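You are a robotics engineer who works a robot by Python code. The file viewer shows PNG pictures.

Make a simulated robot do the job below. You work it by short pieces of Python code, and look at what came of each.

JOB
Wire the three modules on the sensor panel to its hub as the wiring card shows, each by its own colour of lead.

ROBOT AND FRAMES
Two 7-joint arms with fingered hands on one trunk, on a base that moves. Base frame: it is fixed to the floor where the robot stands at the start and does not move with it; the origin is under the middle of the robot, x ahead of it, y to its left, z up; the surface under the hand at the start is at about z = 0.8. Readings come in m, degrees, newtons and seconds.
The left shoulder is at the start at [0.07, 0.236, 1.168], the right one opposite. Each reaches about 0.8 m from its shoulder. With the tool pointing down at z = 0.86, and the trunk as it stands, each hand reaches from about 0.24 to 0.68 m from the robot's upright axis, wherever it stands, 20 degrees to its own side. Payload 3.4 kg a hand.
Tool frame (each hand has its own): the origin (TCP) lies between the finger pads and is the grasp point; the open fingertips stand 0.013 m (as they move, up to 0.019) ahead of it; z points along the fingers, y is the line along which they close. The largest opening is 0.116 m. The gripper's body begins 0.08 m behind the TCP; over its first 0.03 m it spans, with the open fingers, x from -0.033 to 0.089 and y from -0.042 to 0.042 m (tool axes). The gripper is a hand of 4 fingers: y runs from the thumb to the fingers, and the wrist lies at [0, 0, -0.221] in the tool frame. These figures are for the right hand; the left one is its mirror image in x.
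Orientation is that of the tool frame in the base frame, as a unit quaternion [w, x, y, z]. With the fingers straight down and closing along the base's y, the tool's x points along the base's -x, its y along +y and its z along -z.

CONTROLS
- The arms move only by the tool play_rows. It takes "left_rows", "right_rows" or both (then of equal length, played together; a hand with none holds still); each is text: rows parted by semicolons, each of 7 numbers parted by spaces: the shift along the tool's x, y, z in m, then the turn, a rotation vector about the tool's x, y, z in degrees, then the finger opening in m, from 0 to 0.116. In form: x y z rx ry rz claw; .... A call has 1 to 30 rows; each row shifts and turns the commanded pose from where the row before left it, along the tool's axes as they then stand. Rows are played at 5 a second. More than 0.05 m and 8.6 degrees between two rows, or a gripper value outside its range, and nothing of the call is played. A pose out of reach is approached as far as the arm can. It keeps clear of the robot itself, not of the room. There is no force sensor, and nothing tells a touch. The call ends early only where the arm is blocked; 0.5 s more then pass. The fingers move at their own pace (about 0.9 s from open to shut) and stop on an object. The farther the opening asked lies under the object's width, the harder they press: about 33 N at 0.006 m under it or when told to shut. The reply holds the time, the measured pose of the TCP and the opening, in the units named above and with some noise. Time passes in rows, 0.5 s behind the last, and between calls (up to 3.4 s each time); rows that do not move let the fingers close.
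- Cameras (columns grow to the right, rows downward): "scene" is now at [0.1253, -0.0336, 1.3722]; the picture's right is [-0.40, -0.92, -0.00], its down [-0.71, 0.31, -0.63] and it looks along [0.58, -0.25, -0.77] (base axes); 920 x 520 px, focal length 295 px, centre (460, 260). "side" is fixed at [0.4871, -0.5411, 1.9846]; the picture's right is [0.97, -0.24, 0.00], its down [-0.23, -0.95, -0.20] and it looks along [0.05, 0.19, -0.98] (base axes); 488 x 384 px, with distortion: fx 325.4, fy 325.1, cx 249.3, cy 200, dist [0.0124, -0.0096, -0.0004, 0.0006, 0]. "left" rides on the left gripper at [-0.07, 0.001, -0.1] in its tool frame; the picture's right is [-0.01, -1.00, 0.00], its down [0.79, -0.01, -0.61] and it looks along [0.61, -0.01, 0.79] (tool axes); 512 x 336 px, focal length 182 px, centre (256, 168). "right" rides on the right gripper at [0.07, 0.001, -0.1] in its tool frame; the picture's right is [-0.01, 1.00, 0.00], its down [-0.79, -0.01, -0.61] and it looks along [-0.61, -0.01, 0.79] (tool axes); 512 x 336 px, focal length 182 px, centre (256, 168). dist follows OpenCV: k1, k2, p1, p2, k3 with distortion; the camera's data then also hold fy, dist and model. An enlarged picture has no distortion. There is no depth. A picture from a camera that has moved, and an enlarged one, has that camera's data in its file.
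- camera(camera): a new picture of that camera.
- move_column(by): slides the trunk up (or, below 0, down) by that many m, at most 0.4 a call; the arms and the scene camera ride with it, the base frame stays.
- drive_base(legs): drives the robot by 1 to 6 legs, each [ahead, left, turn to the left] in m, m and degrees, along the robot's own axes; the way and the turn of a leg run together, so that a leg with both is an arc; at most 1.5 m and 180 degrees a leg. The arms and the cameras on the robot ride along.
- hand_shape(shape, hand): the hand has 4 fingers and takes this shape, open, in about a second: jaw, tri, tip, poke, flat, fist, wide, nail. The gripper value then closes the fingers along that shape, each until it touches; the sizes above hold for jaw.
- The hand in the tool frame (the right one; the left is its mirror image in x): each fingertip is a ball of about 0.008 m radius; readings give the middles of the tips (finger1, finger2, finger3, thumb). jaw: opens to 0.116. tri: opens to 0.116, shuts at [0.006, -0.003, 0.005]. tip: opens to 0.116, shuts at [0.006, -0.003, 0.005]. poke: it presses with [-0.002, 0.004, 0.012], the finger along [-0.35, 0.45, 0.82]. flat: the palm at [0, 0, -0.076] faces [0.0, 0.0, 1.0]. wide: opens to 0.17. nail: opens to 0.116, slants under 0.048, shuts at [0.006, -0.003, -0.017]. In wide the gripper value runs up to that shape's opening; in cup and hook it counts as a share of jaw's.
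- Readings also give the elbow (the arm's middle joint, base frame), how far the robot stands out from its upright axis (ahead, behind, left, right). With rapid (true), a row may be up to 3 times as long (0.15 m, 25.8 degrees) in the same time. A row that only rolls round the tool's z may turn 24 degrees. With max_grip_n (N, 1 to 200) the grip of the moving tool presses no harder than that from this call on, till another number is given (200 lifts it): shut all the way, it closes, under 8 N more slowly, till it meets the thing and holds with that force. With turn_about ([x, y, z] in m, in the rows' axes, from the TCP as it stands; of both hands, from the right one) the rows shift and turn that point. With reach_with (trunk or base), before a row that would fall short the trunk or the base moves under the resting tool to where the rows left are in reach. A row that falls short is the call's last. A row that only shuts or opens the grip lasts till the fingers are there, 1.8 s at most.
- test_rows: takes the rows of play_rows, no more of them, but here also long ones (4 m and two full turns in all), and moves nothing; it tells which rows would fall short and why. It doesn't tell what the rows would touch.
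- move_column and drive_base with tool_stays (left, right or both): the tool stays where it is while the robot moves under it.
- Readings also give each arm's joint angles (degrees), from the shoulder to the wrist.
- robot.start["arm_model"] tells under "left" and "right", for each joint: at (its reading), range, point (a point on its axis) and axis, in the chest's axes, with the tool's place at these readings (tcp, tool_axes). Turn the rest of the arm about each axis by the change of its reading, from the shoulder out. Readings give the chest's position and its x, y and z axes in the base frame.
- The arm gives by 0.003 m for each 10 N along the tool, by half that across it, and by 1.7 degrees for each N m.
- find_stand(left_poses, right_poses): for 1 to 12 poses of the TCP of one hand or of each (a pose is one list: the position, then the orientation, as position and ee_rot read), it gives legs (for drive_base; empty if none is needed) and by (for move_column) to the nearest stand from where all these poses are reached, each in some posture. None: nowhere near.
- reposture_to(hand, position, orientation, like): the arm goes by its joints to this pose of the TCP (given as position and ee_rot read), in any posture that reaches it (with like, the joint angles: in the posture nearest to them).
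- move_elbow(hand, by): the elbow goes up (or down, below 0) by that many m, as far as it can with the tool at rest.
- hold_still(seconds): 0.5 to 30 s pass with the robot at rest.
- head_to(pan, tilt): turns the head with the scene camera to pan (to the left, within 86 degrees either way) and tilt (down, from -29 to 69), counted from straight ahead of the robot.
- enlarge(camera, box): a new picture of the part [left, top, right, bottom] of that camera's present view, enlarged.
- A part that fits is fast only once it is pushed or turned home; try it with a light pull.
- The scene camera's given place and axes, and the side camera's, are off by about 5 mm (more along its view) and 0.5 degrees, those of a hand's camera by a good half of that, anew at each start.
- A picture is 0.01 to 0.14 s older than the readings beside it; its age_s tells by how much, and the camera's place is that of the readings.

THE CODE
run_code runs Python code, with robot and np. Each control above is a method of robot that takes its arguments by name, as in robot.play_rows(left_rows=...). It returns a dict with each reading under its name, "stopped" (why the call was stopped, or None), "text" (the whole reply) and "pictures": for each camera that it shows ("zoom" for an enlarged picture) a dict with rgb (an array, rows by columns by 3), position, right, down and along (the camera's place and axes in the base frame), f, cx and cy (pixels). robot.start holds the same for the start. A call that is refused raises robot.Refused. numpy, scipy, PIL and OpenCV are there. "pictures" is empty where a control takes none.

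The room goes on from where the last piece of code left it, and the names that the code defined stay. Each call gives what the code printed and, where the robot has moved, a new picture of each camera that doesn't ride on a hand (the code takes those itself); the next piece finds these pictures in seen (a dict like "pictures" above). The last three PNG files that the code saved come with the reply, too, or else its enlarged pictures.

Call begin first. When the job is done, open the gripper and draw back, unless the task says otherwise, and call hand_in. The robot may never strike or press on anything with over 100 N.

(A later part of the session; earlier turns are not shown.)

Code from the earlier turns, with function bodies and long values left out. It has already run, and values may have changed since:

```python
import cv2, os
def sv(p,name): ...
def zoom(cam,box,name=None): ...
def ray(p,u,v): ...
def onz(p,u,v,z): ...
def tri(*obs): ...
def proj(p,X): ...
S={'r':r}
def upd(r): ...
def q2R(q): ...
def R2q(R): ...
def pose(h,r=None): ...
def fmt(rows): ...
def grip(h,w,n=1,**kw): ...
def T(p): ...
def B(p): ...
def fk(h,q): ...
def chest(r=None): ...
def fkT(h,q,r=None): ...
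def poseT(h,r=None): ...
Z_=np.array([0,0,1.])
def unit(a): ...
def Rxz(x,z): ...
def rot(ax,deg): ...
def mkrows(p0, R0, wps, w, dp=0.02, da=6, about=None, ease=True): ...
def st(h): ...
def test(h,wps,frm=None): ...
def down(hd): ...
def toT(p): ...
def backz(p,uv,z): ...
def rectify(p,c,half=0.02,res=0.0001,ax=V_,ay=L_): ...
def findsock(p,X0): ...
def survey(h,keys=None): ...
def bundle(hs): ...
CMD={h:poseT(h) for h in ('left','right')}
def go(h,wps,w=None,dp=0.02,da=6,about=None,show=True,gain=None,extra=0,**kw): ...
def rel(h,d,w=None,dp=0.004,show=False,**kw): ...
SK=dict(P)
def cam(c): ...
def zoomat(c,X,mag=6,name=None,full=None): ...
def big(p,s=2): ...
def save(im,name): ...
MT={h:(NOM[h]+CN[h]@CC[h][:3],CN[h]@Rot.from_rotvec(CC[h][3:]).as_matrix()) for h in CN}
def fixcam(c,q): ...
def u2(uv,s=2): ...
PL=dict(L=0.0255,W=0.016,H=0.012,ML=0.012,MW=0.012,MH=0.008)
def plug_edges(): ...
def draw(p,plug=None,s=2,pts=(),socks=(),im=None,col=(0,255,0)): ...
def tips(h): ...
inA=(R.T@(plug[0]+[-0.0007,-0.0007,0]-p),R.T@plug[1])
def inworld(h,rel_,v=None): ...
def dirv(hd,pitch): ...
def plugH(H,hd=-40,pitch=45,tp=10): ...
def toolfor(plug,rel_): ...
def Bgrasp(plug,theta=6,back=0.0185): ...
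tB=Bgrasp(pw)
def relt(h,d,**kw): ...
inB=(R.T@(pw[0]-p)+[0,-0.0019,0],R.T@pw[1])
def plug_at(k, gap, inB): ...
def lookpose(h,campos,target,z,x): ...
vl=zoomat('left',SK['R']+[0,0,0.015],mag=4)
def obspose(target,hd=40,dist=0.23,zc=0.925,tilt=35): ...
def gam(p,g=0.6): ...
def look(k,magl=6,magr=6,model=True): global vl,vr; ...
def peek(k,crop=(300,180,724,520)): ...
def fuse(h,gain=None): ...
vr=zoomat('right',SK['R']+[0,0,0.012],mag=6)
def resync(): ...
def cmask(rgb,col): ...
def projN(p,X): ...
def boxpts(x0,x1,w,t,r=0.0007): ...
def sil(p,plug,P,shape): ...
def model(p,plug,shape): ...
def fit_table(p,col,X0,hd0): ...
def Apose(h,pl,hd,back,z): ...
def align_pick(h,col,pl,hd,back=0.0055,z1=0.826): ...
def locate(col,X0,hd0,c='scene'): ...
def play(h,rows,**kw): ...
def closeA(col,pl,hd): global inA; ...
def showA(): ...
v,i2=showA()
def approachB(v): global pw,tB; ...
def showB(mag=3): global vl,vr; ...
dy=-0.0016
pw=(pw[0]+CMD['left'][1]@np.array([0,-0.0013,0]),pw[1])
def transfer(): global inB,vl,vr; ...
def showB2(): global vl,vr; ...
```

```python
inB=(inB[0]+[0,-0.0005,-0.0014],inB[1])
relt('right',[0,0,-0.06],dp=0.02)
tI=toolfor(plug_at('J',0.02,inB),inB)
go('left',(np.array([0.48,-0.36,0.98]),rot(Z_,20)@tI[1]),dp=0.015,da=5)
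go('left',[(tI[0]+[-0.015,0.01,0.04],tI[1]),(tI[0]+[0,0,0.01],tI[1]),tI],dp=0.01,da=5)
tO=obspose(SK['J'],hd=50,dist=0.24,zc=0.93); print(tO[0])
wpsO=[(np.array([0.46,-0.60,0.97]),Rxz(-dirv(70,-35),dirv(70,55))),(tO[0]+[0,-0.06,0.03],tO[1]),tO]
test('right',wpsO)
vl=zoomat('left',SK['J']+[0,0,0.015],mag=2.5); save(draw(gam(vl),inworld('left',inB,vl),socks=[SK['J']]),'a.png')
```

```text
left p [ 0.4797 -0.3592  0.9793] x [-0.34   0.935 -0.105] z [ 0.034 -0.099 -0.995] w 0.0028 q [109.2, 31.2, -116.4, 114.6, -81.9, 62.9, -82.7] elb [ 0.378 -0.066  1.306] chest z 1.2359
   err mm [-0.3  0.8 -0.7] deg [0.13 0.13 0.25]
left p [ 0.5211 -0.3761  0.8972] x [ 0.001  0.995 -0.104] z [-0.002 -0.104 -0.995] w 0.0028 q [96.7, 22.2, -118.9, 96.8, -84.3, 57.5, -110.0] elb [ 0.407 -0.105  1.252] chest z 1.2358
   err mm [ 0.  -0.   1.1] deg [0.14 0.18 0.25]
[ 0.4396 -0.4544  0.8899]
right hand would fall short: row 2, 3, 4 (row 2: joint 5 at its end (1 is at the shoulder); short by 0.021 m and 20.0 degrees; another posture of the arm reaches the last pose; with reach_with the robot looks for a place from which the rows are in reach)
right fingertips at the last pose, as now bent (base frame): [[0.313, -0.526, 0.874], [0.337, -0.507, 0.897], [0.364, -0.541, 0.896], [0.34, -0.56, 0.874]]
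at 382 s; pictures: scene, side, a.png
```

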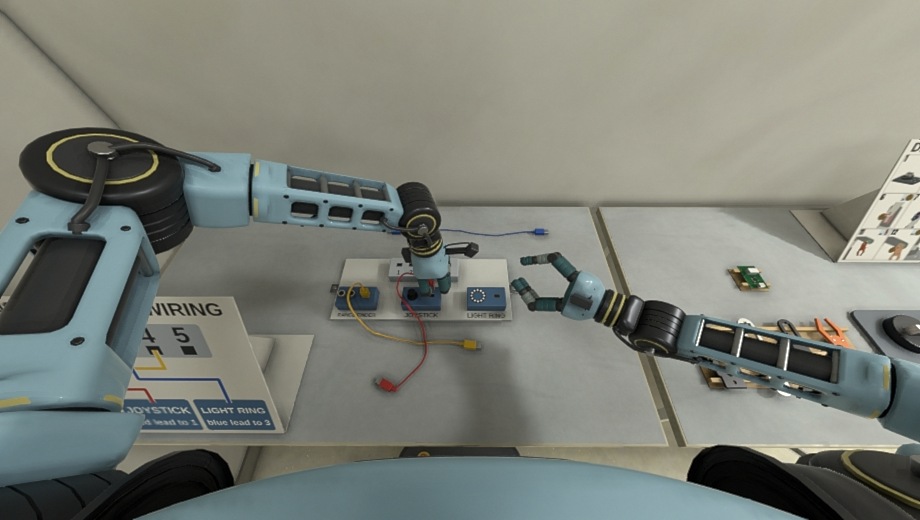

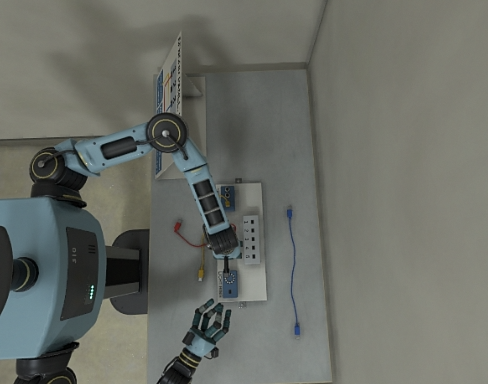

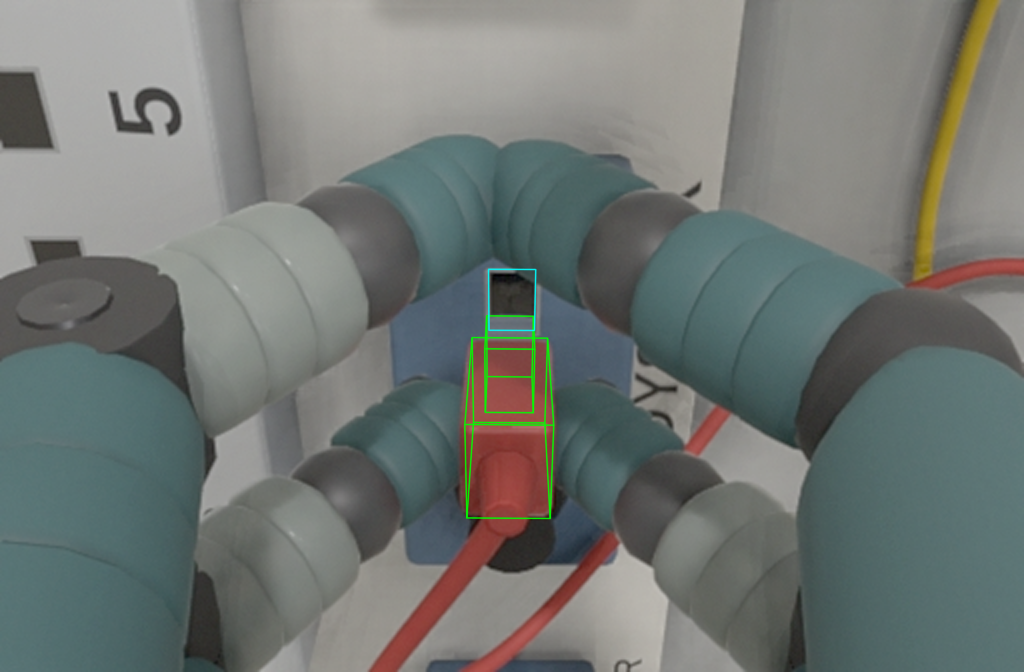

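```python
def obs2(target,hd=58,dist=0.25,zt=0.905,off=8,pitch=20):
    z=dirv(hd-off,pitch); x=dirv(hd-off-90,0); R=Rxz(x,z)
    c=np.array(target)-dist*dirv(hd,0); p=c-R@MT['right'][0]; p[2]=zt
    return (p,R)
tO=obs2(SK['J']); print(tO[0],tO[0]-0.221*tO[1][:,2]); st('right')
wpsO=[(tO[0]+[0.03,-0.06,0.05],tO[1]),tO]
test('right',wpsO)
```

```text
[ 0.3937 -0.4532  0.905 ] [ 0.2602 -0.6123  0.9806]
right p [ 0.4954 -0.5438  0.9837] x [ 0.545 -0.446 -0.71 ] z [ 0.53   0.839 -0.121] w 0.0284 q [33.2, 78.5, -77.6, 123.3, -135.9, -22.0, 54.2] elb [ 0.207 -0.926  1.171] chest z 1.2358
every row is in reach
right fingertips at the last pose, as now bent (base frame): [[0.301, -0.541, 0.882], [0.277, -0.511, 0.882], [0.29, -0.501, 0.923], [0.313, -0.532, 0.923]]
at 382 s; pictures: scene, side
```

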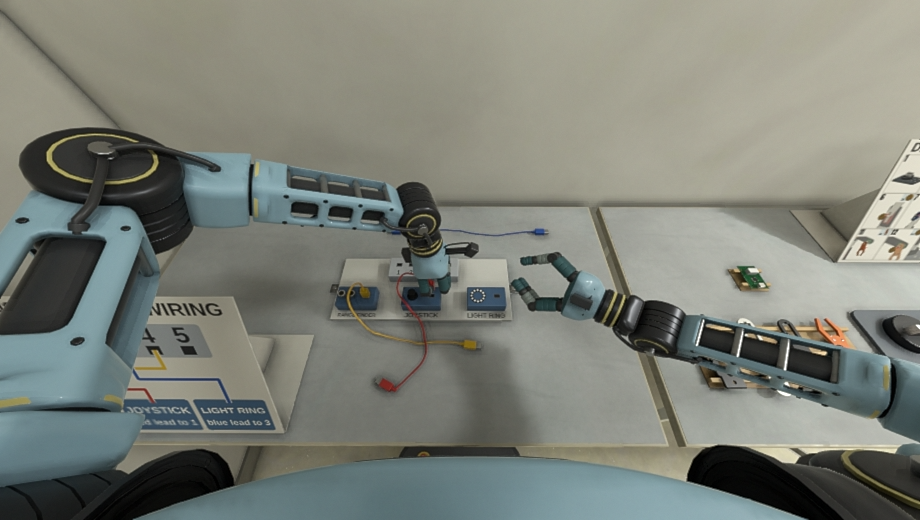

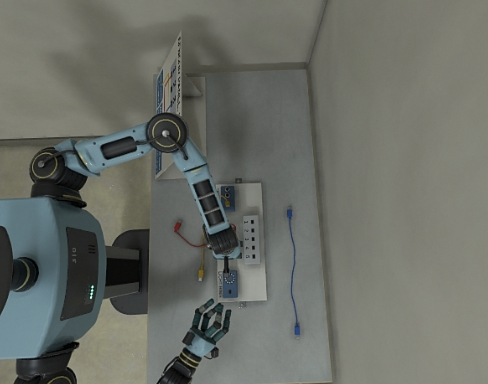

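```python
def upright(p,X,W=760,H=672,mmpp=0.1):
    d=np.array(X)-p['position']; dist=np.linalg.norm(d); a=d/dist; r=unit(np.cross(a,Z_)); dn=np.cross(a,r); f=dist/(mmpp/1000)
    q=dict(position=p['position'],right=r,down=dn,along=a,f=f,cx=(W-1)/2,cy=(H-1)/2)
    uu,vv=np.meshgrid((np.arange(W)-q['cx'])/f,(np.arange(H)-q['cy'])/f); D=a+uu[...,None]*r+vv[...,None]*dn; z=D@p['along']
    q['rgb']=cv2.remap(p['rgb'],(p['cx']+p['f']*(D@p['right'])/z).astype(np.float32),(p['cy']+p['f']*(D@p['down'])/z).astype(np.float32),cv2.INTER_CUBIC)
    return q
def look(k,model=True,name='a.png'):
    global vl,vr
    vl=zoomat('left',SK[k]+[0,0,0.008],mag=6); pl=inworld('left',inB,vl); i1=draw(gam(vl),pl if model else None,socks=[SK[k]] if model else [])
    vr=upright(zoomat('right',SK[k]+[0,0,0.015],mag=6),SK[k]+[0,0,0.015]); i2=draw(gam(vr),pl if model else None,socks=[SK[k]] if model else [],s=1)
    save(np.hstack([i1[:,212:812],i2]),name)
    print('tip-socket mm',((pl[0]+pl[1][:,0]*PL['ML']-SK[k])*1000).round(1),'axis',pl[1][:,0].round(3),'w',pl[1][:,1].round(3),'cmd',CMD['left'][0],'meas',poseT('left')[0],'obs right',vr['right'].round(2))
def peek(k):
    vr=upright(zoomat('right',SK[k]+[0,0,0.012],mag=6),SK[k]+[0,0,0.012],W=420,H=480)
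    print('cmd z %.4f meas z %.4f'%(CMD['left'][0][2],poseT('left')[0][2]),S['r']['left_gripper_width']); return gam(vr)['rgb']
go('right',wpsO[0]); go('right',wpsO[1],dp=0.012)
rel('left',[0,0,-0.017],dp=0.003); upd(robot.hold_still(seconds=0.5))
look('J',name='a.png'); look('J',model=False,name='b.png')
```

```text
right p [ 0.4243 -0.514   0.9548] x [ 0.765 -0.645  0.   ] z [ 0.606  0.718 -0.343] w 0.0284 q [14.0, 79.7, -69.7, 141.3, -54.4, -19.9, -81.2] elb [ 0.186 -0.927  1.164] chest z 1.2358
   err mm [ 0.7 -0.8 -0.2] deg [-0.03  0.13  0.04]
right p [ 0.3949 -0.4532  0.9046] x [ 0.765 -0.645  0.   ] z [ 0.606  0.718 -0.343] w 0.0284 q [11.0, 62.2, -77.5, 133.6, -53.7, -27.3, -94.8] elb [ 0.186 -0.887  1.088] chest z 1.2358
   err mm [ 1.2 -0.  -0.4] deg [-0.03  0.13  0.04]
tip-socket mm [ 0.1 -0.8  2.8] axis [ 0.002  0.002 -1.   ] w [-0.003 -1.    -0.002] cmd [ 0.521  -0.376   0.8793] meas [ 0.521  -0.3773  0.8798] obs right [ 0.85 -0.53  0.  ]
tip-socket mm [ 0.1 -0.8  2.8] axis [ 0.002  0.002 -1.   ] w [-0.003 -1.    -0.002] cmd [ 0.521  -0.376   0.8793] meas [ 0.521  -0.3773  0.8798] obs right [ 0.85 -0.53  0.  ]
at 390 s; pictures: scene, side, a.png, b.png
```

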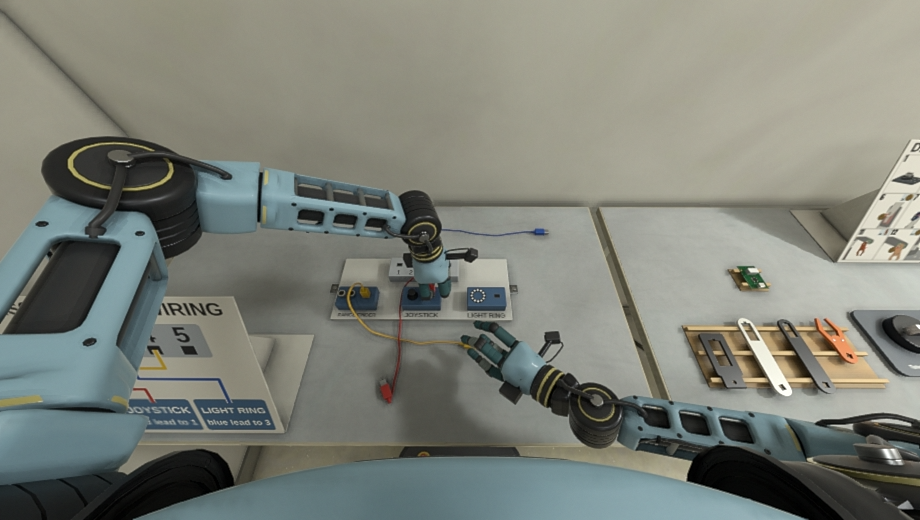

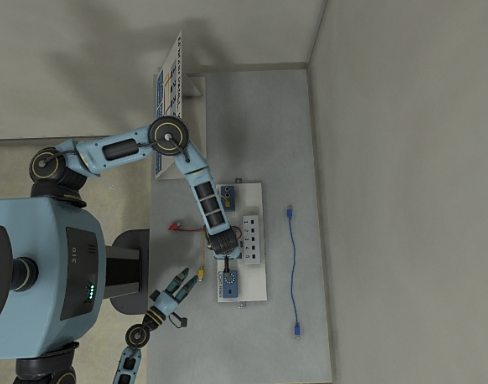

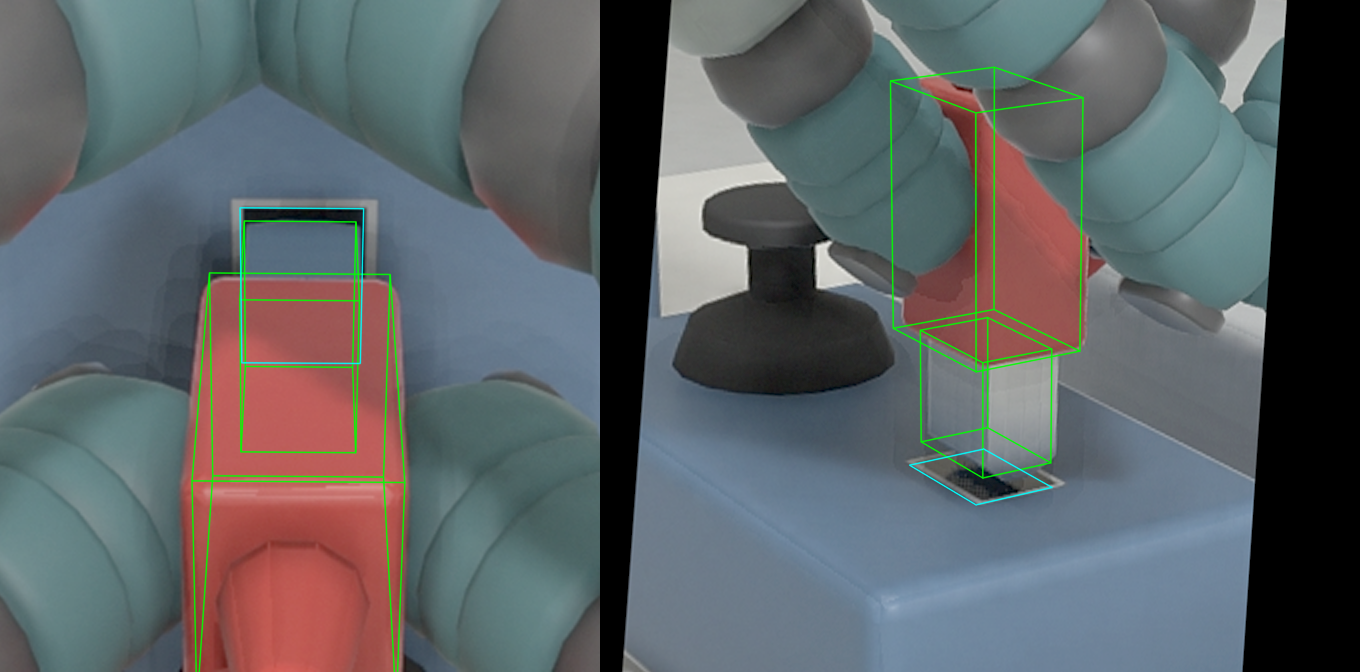

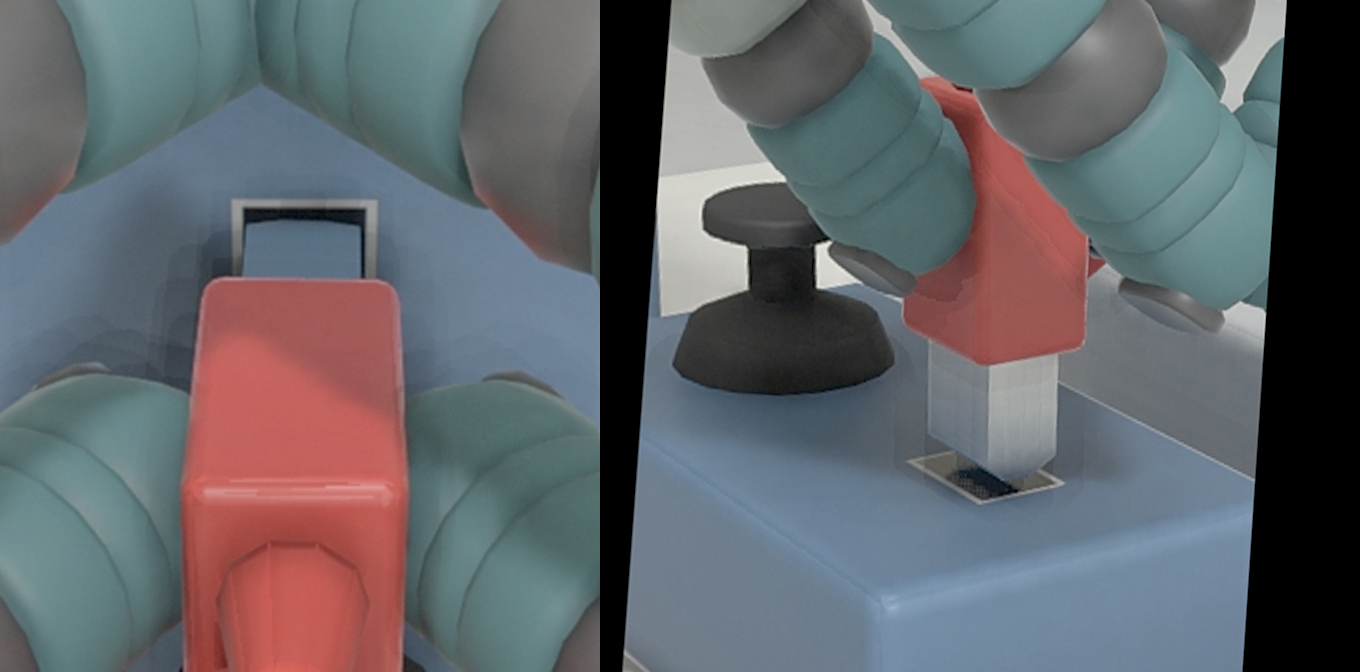

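```python
rel('left',[-0.0001,0.0009,-0.001],dp=0.001); rel('left',[0,0,-0.007],dp=0.001); look('J',model=False)
```

```text
tip-socket mm [ 0.   0.6 -4. ] axis [ 0.002  0.004 -1.   ] w [-0.001 -1.    -0.004] cmd [ 0.5209 -0.3751  0.8713] meas [ 0.5208 -0.3762  0.872 ] obs right [ 0.85 -0.53  0.  ]
at 393 s; pictures: scene, side, a.png
```

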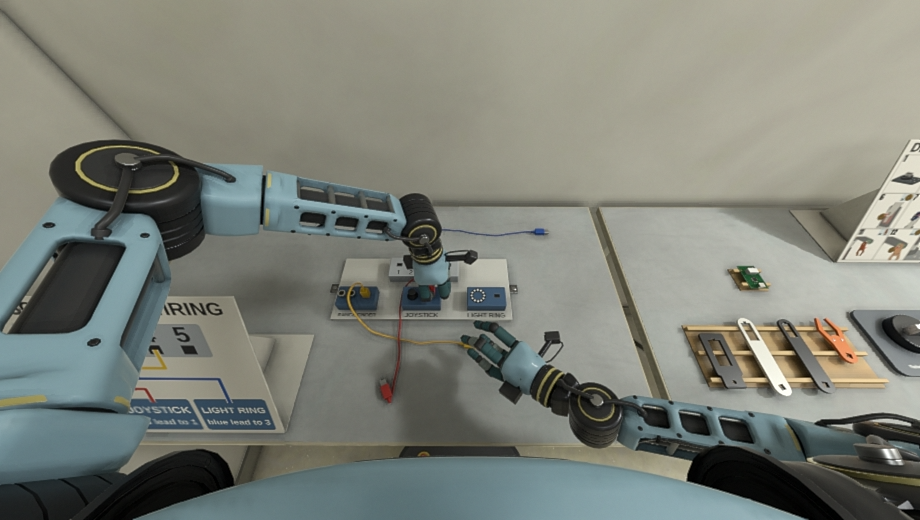

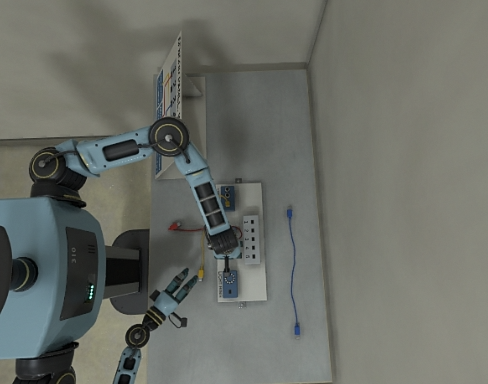

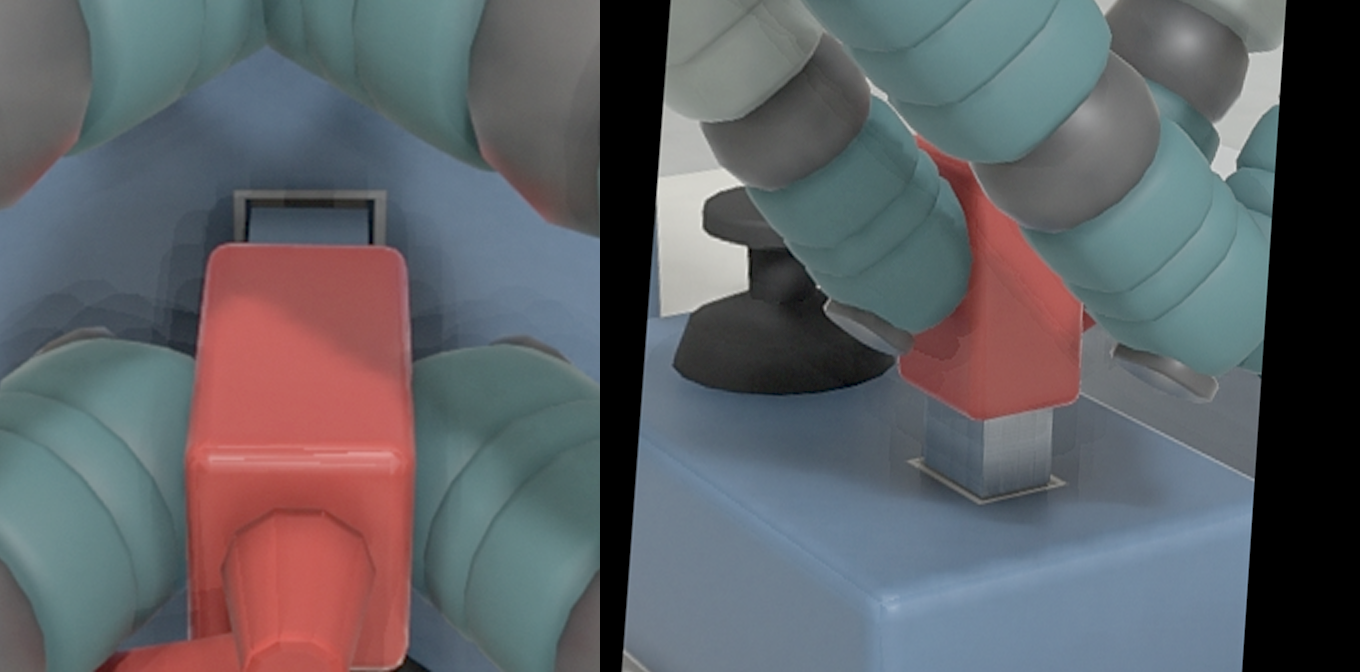

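```python
def seat(k,first):
    ims=[]
    rel('left',[0,0,-first],dp=0.001); 
    rel('left',[0,0,-0.0035],dp=0.001,extra=1); ims.append(peek(k))
    rel('left',[0,0,-0.003],dp=0.001,extra=1); ims.append(peek(k))
    rel('left',[0,0,0.0085],dp=0.002,extra=2); ims.append(peek(k))
    rel('left',[0,0,-0.0065],dp=0.002,extra=1); rel('left',[0,0,0.004],dp=0.002); ims.append(peek(k))
    save(np.hstack(ims),'a.png')
seat('J',0.008)
```

```text
left p [ 0.5203 -0.3745  0.8635] x [-0.001  0.995 -0.099] z [-0.001 -0.099 -0.995] w 0.0029 q [92.7, 20.5, -120.5, 93.5, -86.9, 54.9, -110.1] elb [ 0.406 -0.112  1.232] chest z 1.2355
   err mm [-0.6  0.6  3.7] deg [0.05 0.4  0.11]
cmd z 0.8598 meas z 0.8635 0.0029
left p [ 0.5203 -0.3745  0.863 ] x [-0.001  0.995 -0.096] z [ 0.002 -0.096 -0.995] w 0.0031 q [92.6, 20.3, -120.6, 93.2, -86.9, 55.0, -110.1] elb [ 0.406 -0.111  1.234] chest z 1.236
   err mm [-0.6  0.6  6.2] deg [-0.09  0.57  0.12]
cmd z 0.8568 meas z 0.8630 0.0031
cmd z 0.8653 meas z 0.8637 0.0027
left p [ 0.5204 -0.3737  0.8634] x [-0.001  0.995 -0.098] z [ 0.    -0.098 -0.995] w 0.0028 q [92.5, 20.6, -120.5, 93.4, -87.1, 54.9, -110.1] elb [ 0.407 -0.113  1.232] chest z 1.2376
   err mm [-0.6  1.5  4.6] deg [-0.02  0.49  0.12]
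cmd z 0.8628 meas z 0.8639 0.0026
at 403 s; pictures: scene, side, a.png
```

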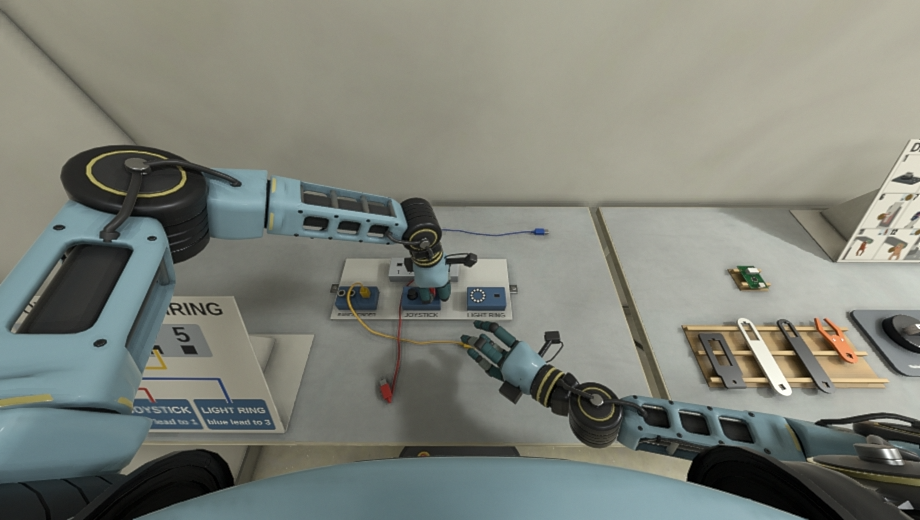

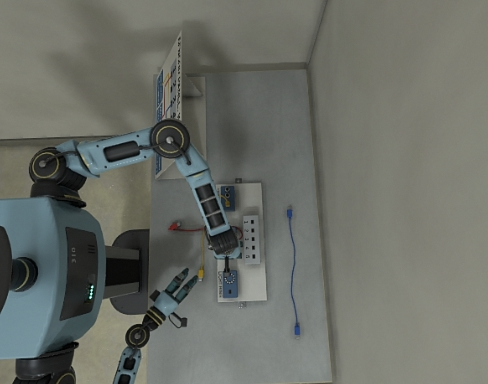

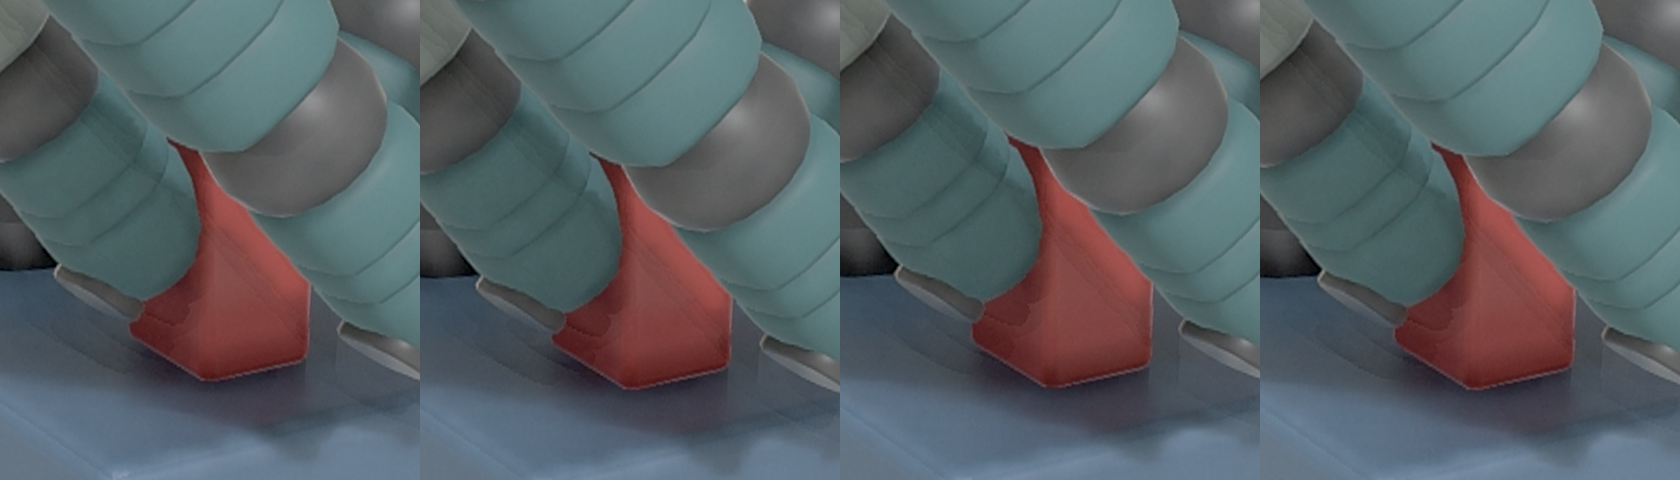

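```python
def release(k):
    grip('left',0.026,n=2); rel('left',[0,-0.008,0.05],dp=0.008); rel('left',[0,-0.005,0.04],dp=0.012)
    vr=upright(zoomat('right',SK[k]+[0,0,0.02],mag=4),SK[k]+[0,0,0.02],W=900,H=672,mmpp=0.13); save(gam(vr)['rgb'],'a.png')
release('J')
go('left',(np.array([0.56,-0.22,1.12]),down(140)))
go('right',[(tO[0]+[0.03,-0.06,0.06],tO[1]),(np.array([0.47,-0.60,1.0]),down(-30))])
zoomat('scene',[0.45,-0.33,0.83],mag=3.2,name='b.png'); zoomat('side',[0.45,-0.33,0.83],mag=4,name='c.png');
```

```text
left p [ 0.5612 -0.2201  1.1194] x [-0.765  0.644  0.   ] z [ 0.  0. -1.] w 0.0265 q [122.6, 43.2, -114.1, 96.1, -67.1, 87.2, -83.6] elb [ 0.329 -0.019  1.346] chest z 1.2391
   err mm [ 1.2 -0.1 -0.6] deg [0.   0.   0.05]
REPLY: ['right hand out of reach, approached as far as the arm can: row 9 (row 9: joint 4 at its end (1 is at the shoulder); short by 0.005 m and 4.0 degrees)']
   (CMD reset)
right p [ 0.428  -0.5189  0.9657] x [ 0.771 -0.637  0.001] z [ 0.586  0.709 -0.393] w 0.0284 q [19.2, 82.1, -70.8, 143.8, -37.5, -18.6, -93.9] elb [ 0.186 -0.928  1.182] chest z 1.2391
   err mm [-42.   81.1 -34.3] deg [66.67  5.62  8.43]
at 413 s; pictures: scene, side, a.png, b.png, c.png
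```

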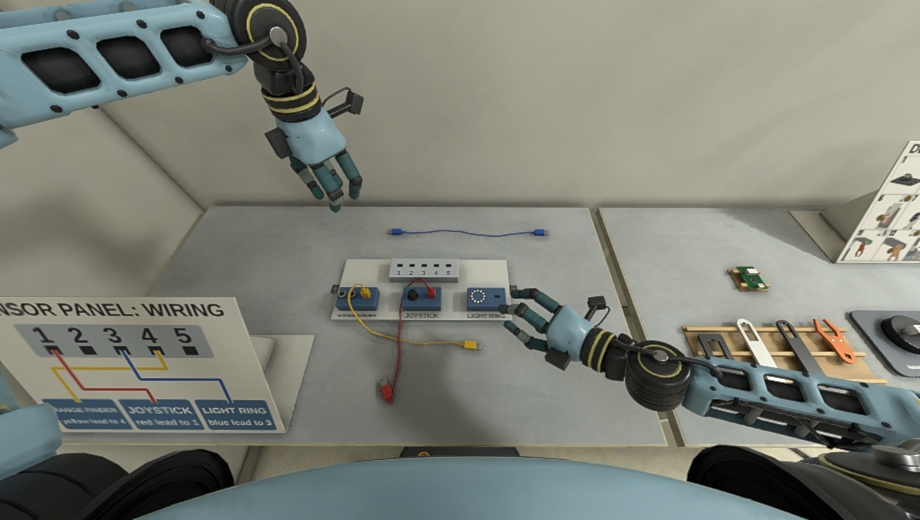

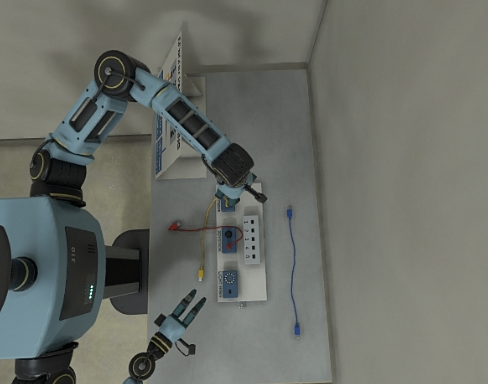

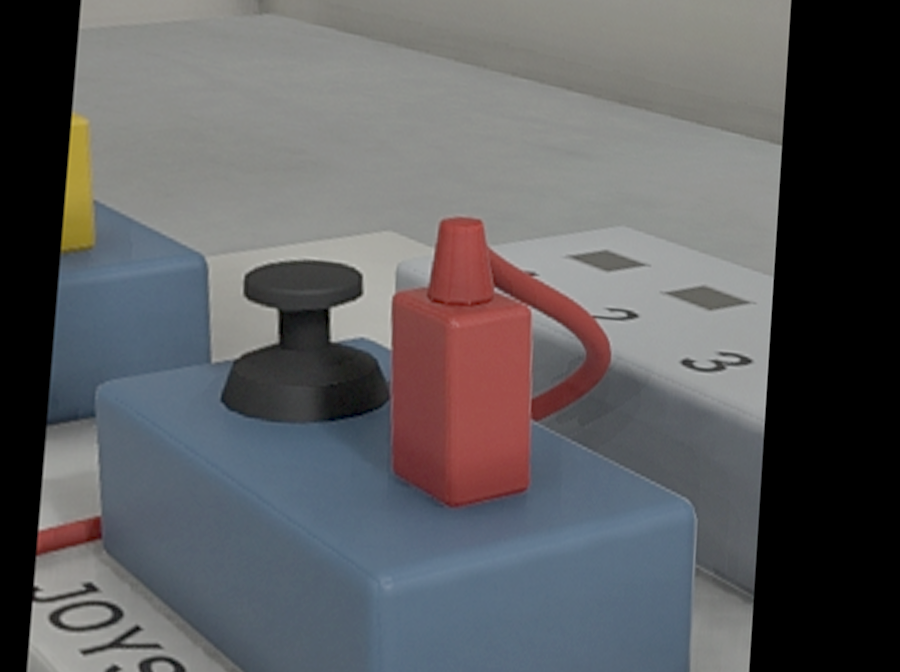

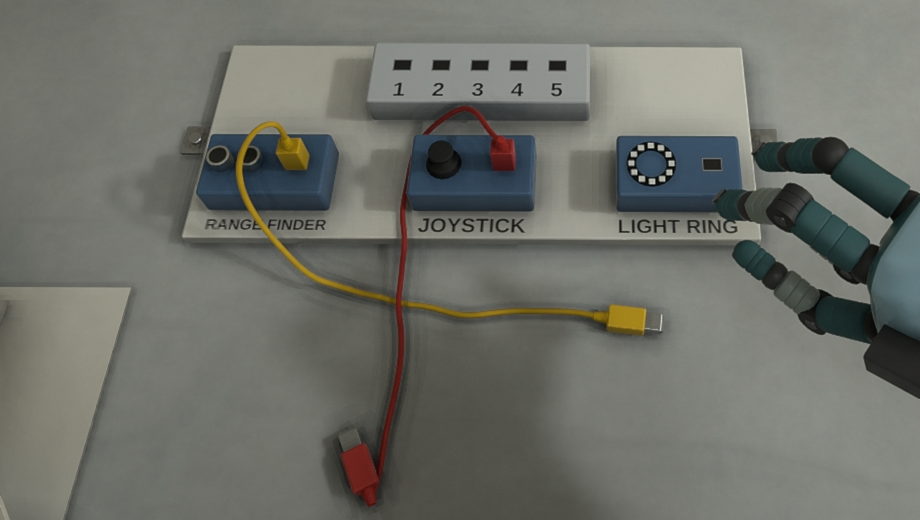

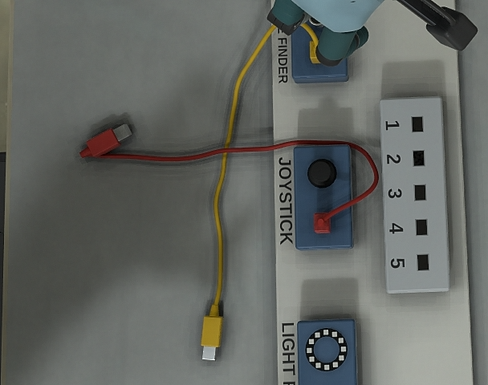

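```python
upd(robot.drive_base(legs=[[-0.07,0,0]])); resync(); st('right')
pl,hd,im=locate('red',np.array([0.32,-0.27,0.806]),25); save(im,'b.png')
t=Apose('right',pl,hd,0.0055,0.875)
wps=[(np.array([0.42,-0.45,0.96]),down(-10)),t]
test('right',wps)
```

```text
robot [ 0.0065 -0.4258] 0.6999999999999993
right p [ 0.3587 -0.5191  0.9658] x [ 0.771 -0.637  0.001] z [ 0.586  0.709 -0.393] w 0.0284 q [19.2, 82.0, -70.8, 143.7, -37.5, -18.6, -93.9] elb [ 0.119 -0.93   1.182] chest z 1.2402
fit [ 0.3323 -0.2707  0.8058] hd 28.7 res 0.53
right hand would fall short: row 1, 3, 4, 5, 6 (row 1: joint 4 at its end (1 is at the shoulder); short by 0.023 m and 19.0 degrees; another posture of the arm reaches the last pose; with reach_with the robot looks for a place from which the rows are in reach)
right fingertips at the last pose, as now bent (base frame): [[0.306, -0.346, 0.87], [0.269, -0.357, 0.871], [0.256, -0.315, 0.87], [0.293, -0.304, 0.87]]
at 415 s; pictures: scene, side, b.png
```

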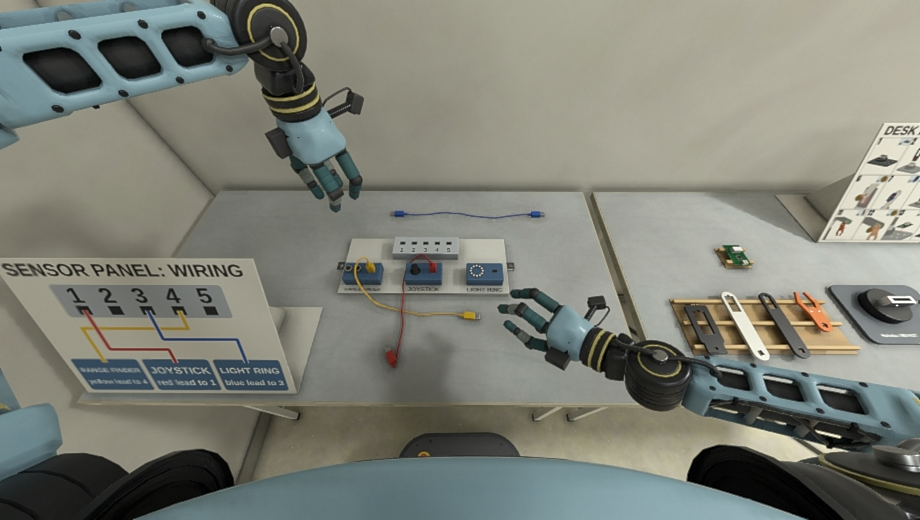

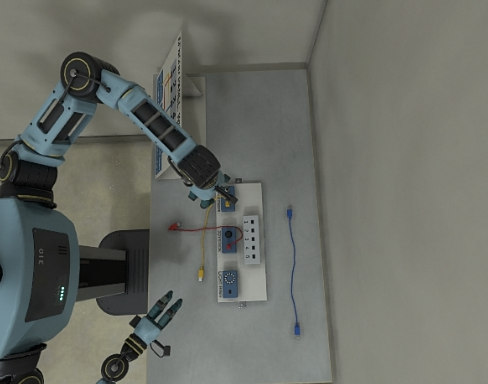

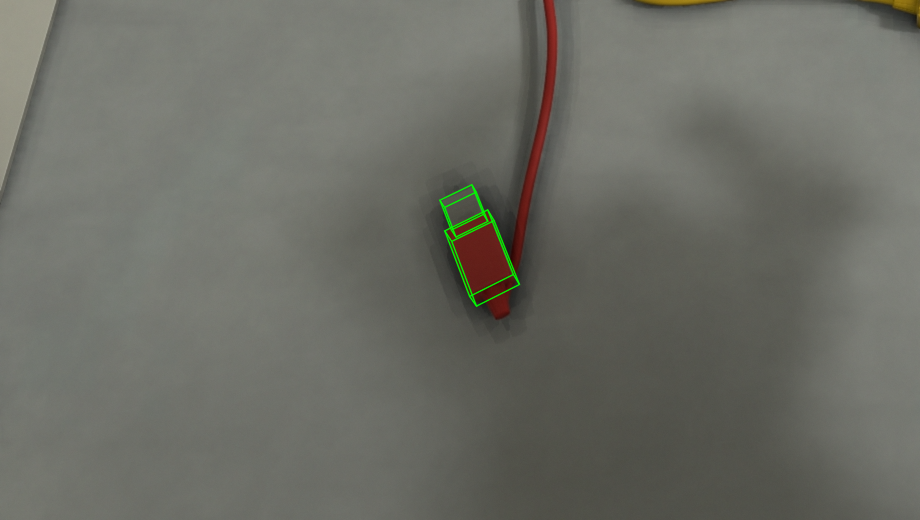

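```python
def unwind(p=[0.45,-0.48,0.99]):
    p=np.array(p); return [(p,CMD['right'][1]),(p,Rxz(dirv(5,0),dirv(95,25))),(p+[0,0.03,0],down(5))]
wps=unwind()+[t]
test('right',wps)
```

```text
every row is in reach
right fingertips at the last pose, as now bent (base frame): [[0.306, -0.346, 0.87], [0.269, -0.357, 0.871], [0.257, -0.315, 0.87], [0.293, -0.304, 0.87]]
at 415 s; pictures: scene, side
```

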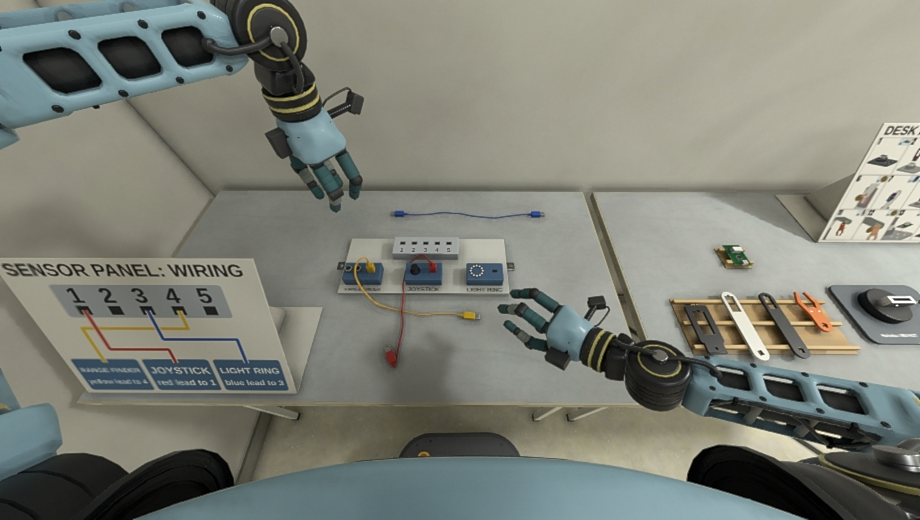

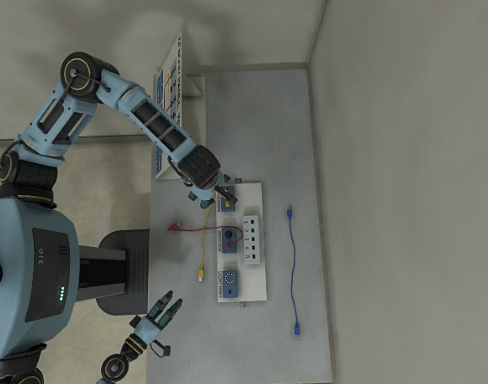

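```python
go('left',(np.array([0.52,-0.10,1.22]),down(160)))
go('right',wps[:3]); go('right',t,w=0.06); upd(robot.hold_still(seconds=0.5))
v=zoomat('right',pl[0],mag=3); pl,hd=fit_table(v,'red',pl[0],hd)
def topview(v,c,z=0.802,half=0.06,res=0.00015):
    im,X=rectify(gam(v),[c[0],c[1],z],half=half,res=res); im=im.copy(); n=im.shape[0]
    for g in np.arange(np.ceil((c[0]-half)*100),(c[0]+half)*100):
        y=int((c[0]-g/100)/res+(n-1)/2); cv2.line(im,(0,y),(12,y),(0,0,0),1); cv2.putText(im,'%.2f'%(g/100),(14,y+4),0,0.4,(0,0,0),1)
    for g in np.arange(np.ceil((c[1]-half)*100),(c[1]+half)*100):
        x=int((c[1]-g/100)/res+(n-1)/2); cv2.line(im,(x,0),(x,12),(0,0,0),1); cv2.putText(im,'%.2f'%(g/100),(x-20,24),0,0.4,(0,0,0),1)
    return im
save(draw(gam(v),pl),'a.png'); save(topview(v,pl[0],z=0.804,half=0.05),'b.png')
```

```text
left p [ 0.5179 -0.1005  1.2215] x [-0.939  0.345  0.001] z [-0.002 -0.002 -1.   ] w 0.0265 q [130.2, 46.5, -114.6, 74.1, -65.8, 103.1, -86.7] elb [ 0.237 -0.006  1.367] chest z 1.24
   err mm [-2.1 -0.5  1.5] deg [0.14 0.08 0.16]
right p [ 0.4495 -0.4517  0.9906] x [0.996 0.087 0.   ] z [ 0.    -0.002 -1.   ] w 0.0285 q [126.1, 5.8, -135.5, 98.1, -50.6, 52.3, -31.0] elb [ 0.317 -0.665  1.382] chest z 1.2388
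   err mm [-0.5 -1.7  0.6] deg [-0.11  0.01 -0.  ]
right p [ 0.3435 -0.2642  0.8757] x [0.876 0.482 0.002] z [ 0.003 -0.001 -1.   ] w 0.0596 q [86.6, -18.3, -113.3, 74.5, -87.5, 67.7, -24.8] elb [ 0.33  -0.548  1.213] chest z 1.2384
   err mm [-0.6 -0.   0.7] deg [-0.13  0.1  -0.07]
fit [ 0.3336 -0.2706  0.8058] hd 26.4 res 0.76
at 430 s; pictures: scene, side, a.png, b.png
```

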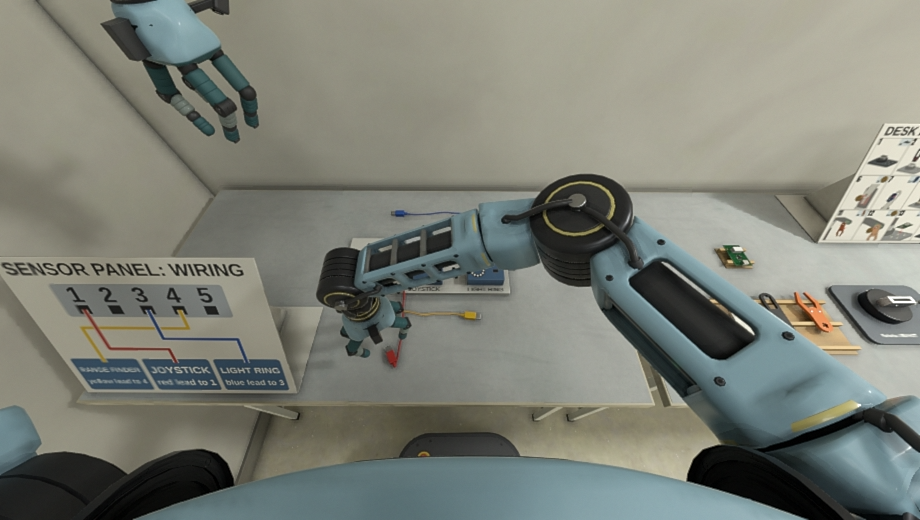

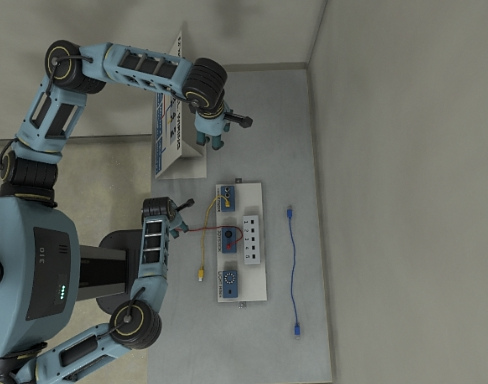

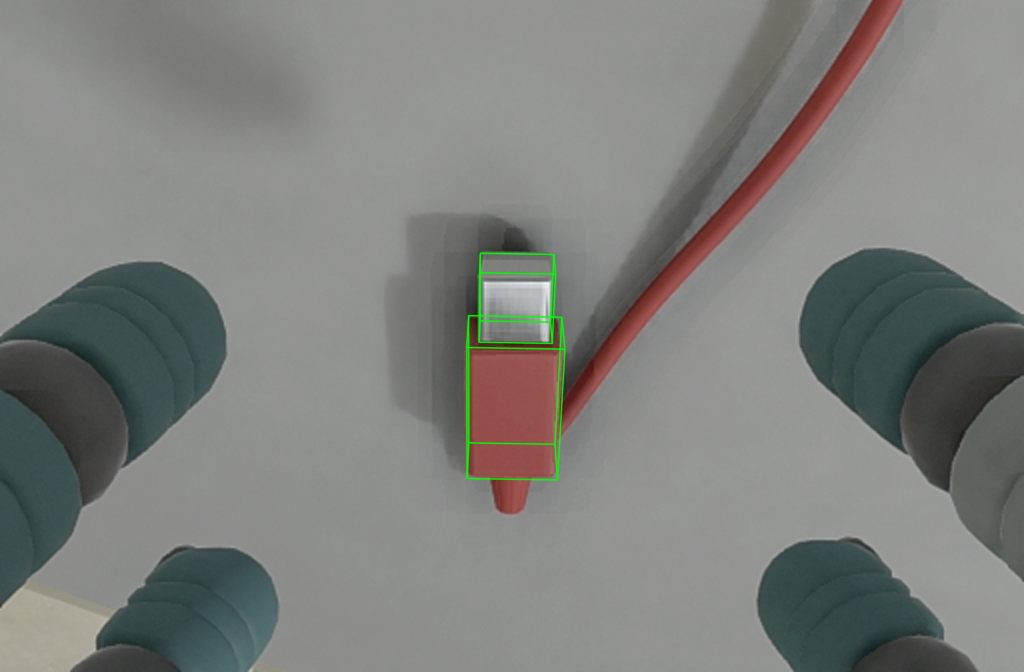

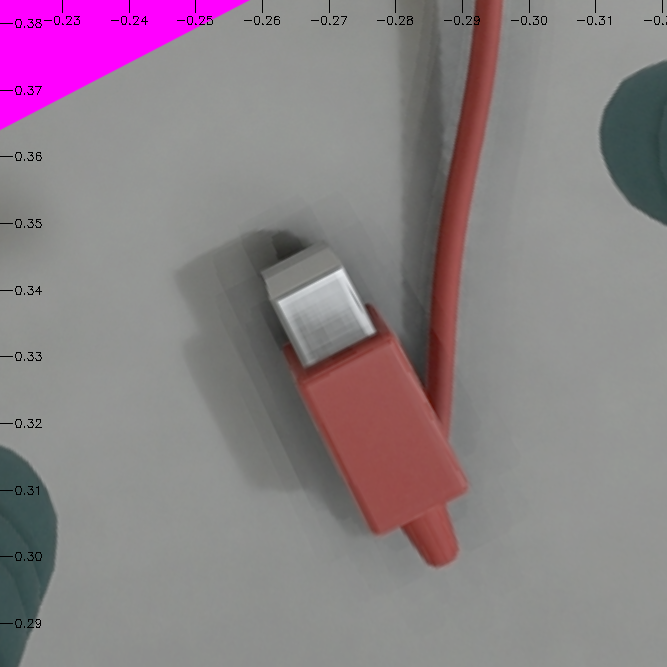

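```python
Rr=down(26.4); off=Rr@np.array([-0.019,0.038,0.0045])
def fin(vv,ll,zz): return (np.array([vv,ll,zz])-off,Rr)
go('right',[fin(0.356,-0.277,0.84),fin(0.356,-0.277,0.8095)],dp=0.006)
v=zoomat('right',[0.335,-0.275,0.806],mag=2); i1=big(gam(v),1.5)
go('right',[fin(0.343,-0.274,0.8095),fin(0.326,-0.262,0.8095)],dp=0.003)
v=zoomat('right',[0.32,-0.27,0.806],mag=2); i2=big(gam(v),1.5); save(np.hstack([i1,i2]),'a.png')
rel('right',[0.003,0,0.05],dp=0.008)
go('right',(np.array([0.32,-0.25,0.875]),down(70))); upd(robot.hold_still(seconds=0.5))
v=zoomat('right',[0.315,-0.27,0.806],mag=2.5); save(topview(v,[0.32,-0.275],z=0.804,half=0.05),'b.png')
```

```text
REPLY: ["right hand out of reach, approached as far as the arm can: row 8 (row 8: the arm would meet the robot's body; short by 0.006 m and 0.0 degrees)"]
   (CMD reset)
right p [ 0.3519 -0.243   0.8534] x [ 0.889  0.458 -0.001] z [-0.003  0.003 -1.   ] w 0.0596 q [79.5, -22.8, -112.2, 63.0, -90.7, 69.3, -28.5] elb [ 0.313 -0.524  1.185] chest z 1.237
   err mm [-4.2 -8.5 39.4] deg [ 0.24 -0.08 -0.89]
REPLY: ["right hand out of reach, approached as far as the arm can: row 5 (row 5: the arm would meet the robot's body; short by 0.003 m and 0.0 degrees)"]
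   (CMD reset)
right p [ 0.3514 -0.2398  0.8455] x [0.892 0.453 0.002] z [ 0.003 -0.001 -1.   ] w 0.0596 q [74.4, -22.7, -108.8, 61.0, -97.2, 72.2, -28.7] elb [ 0.309 -0.526  1.169] chest z 1.2391
   err mm [ 25.3 -20.3  31.5] deg [-0.13  0.1  -0.53]
right p [ 0.3516 -0.2417  0.8971] x [ 0.892  0.453 -0.   ] z [ 0.001 -0.002 -1.   ] w 0.0596 q [80.3, -20.4, -104.1, 67.2, -94.6, 76.7, -26.8] elb [ 0.322 -0.538  1.192] chest z 1.2391
   err mm [-2.8 -1.9  1.6] deg [ 0.01 -0.11 -0.  ]
right p [ 0.3185 -0.2503  0.8791] x [0.344 0.939 0.004] z [ 0.003  0.003 -1.   ] w 0.0596 q [80.0, -18.7, -107.7, 75.4, -96.1, 73.7, -62.5] elb [ 0.326 -0.545  1.188] chest z 1.2391
   err mm [-1.5 -0.3  4.1] deg [-0.11  0.2   0.1 ]
at 439 s; pictures: scene, side, a.png, b.png
```

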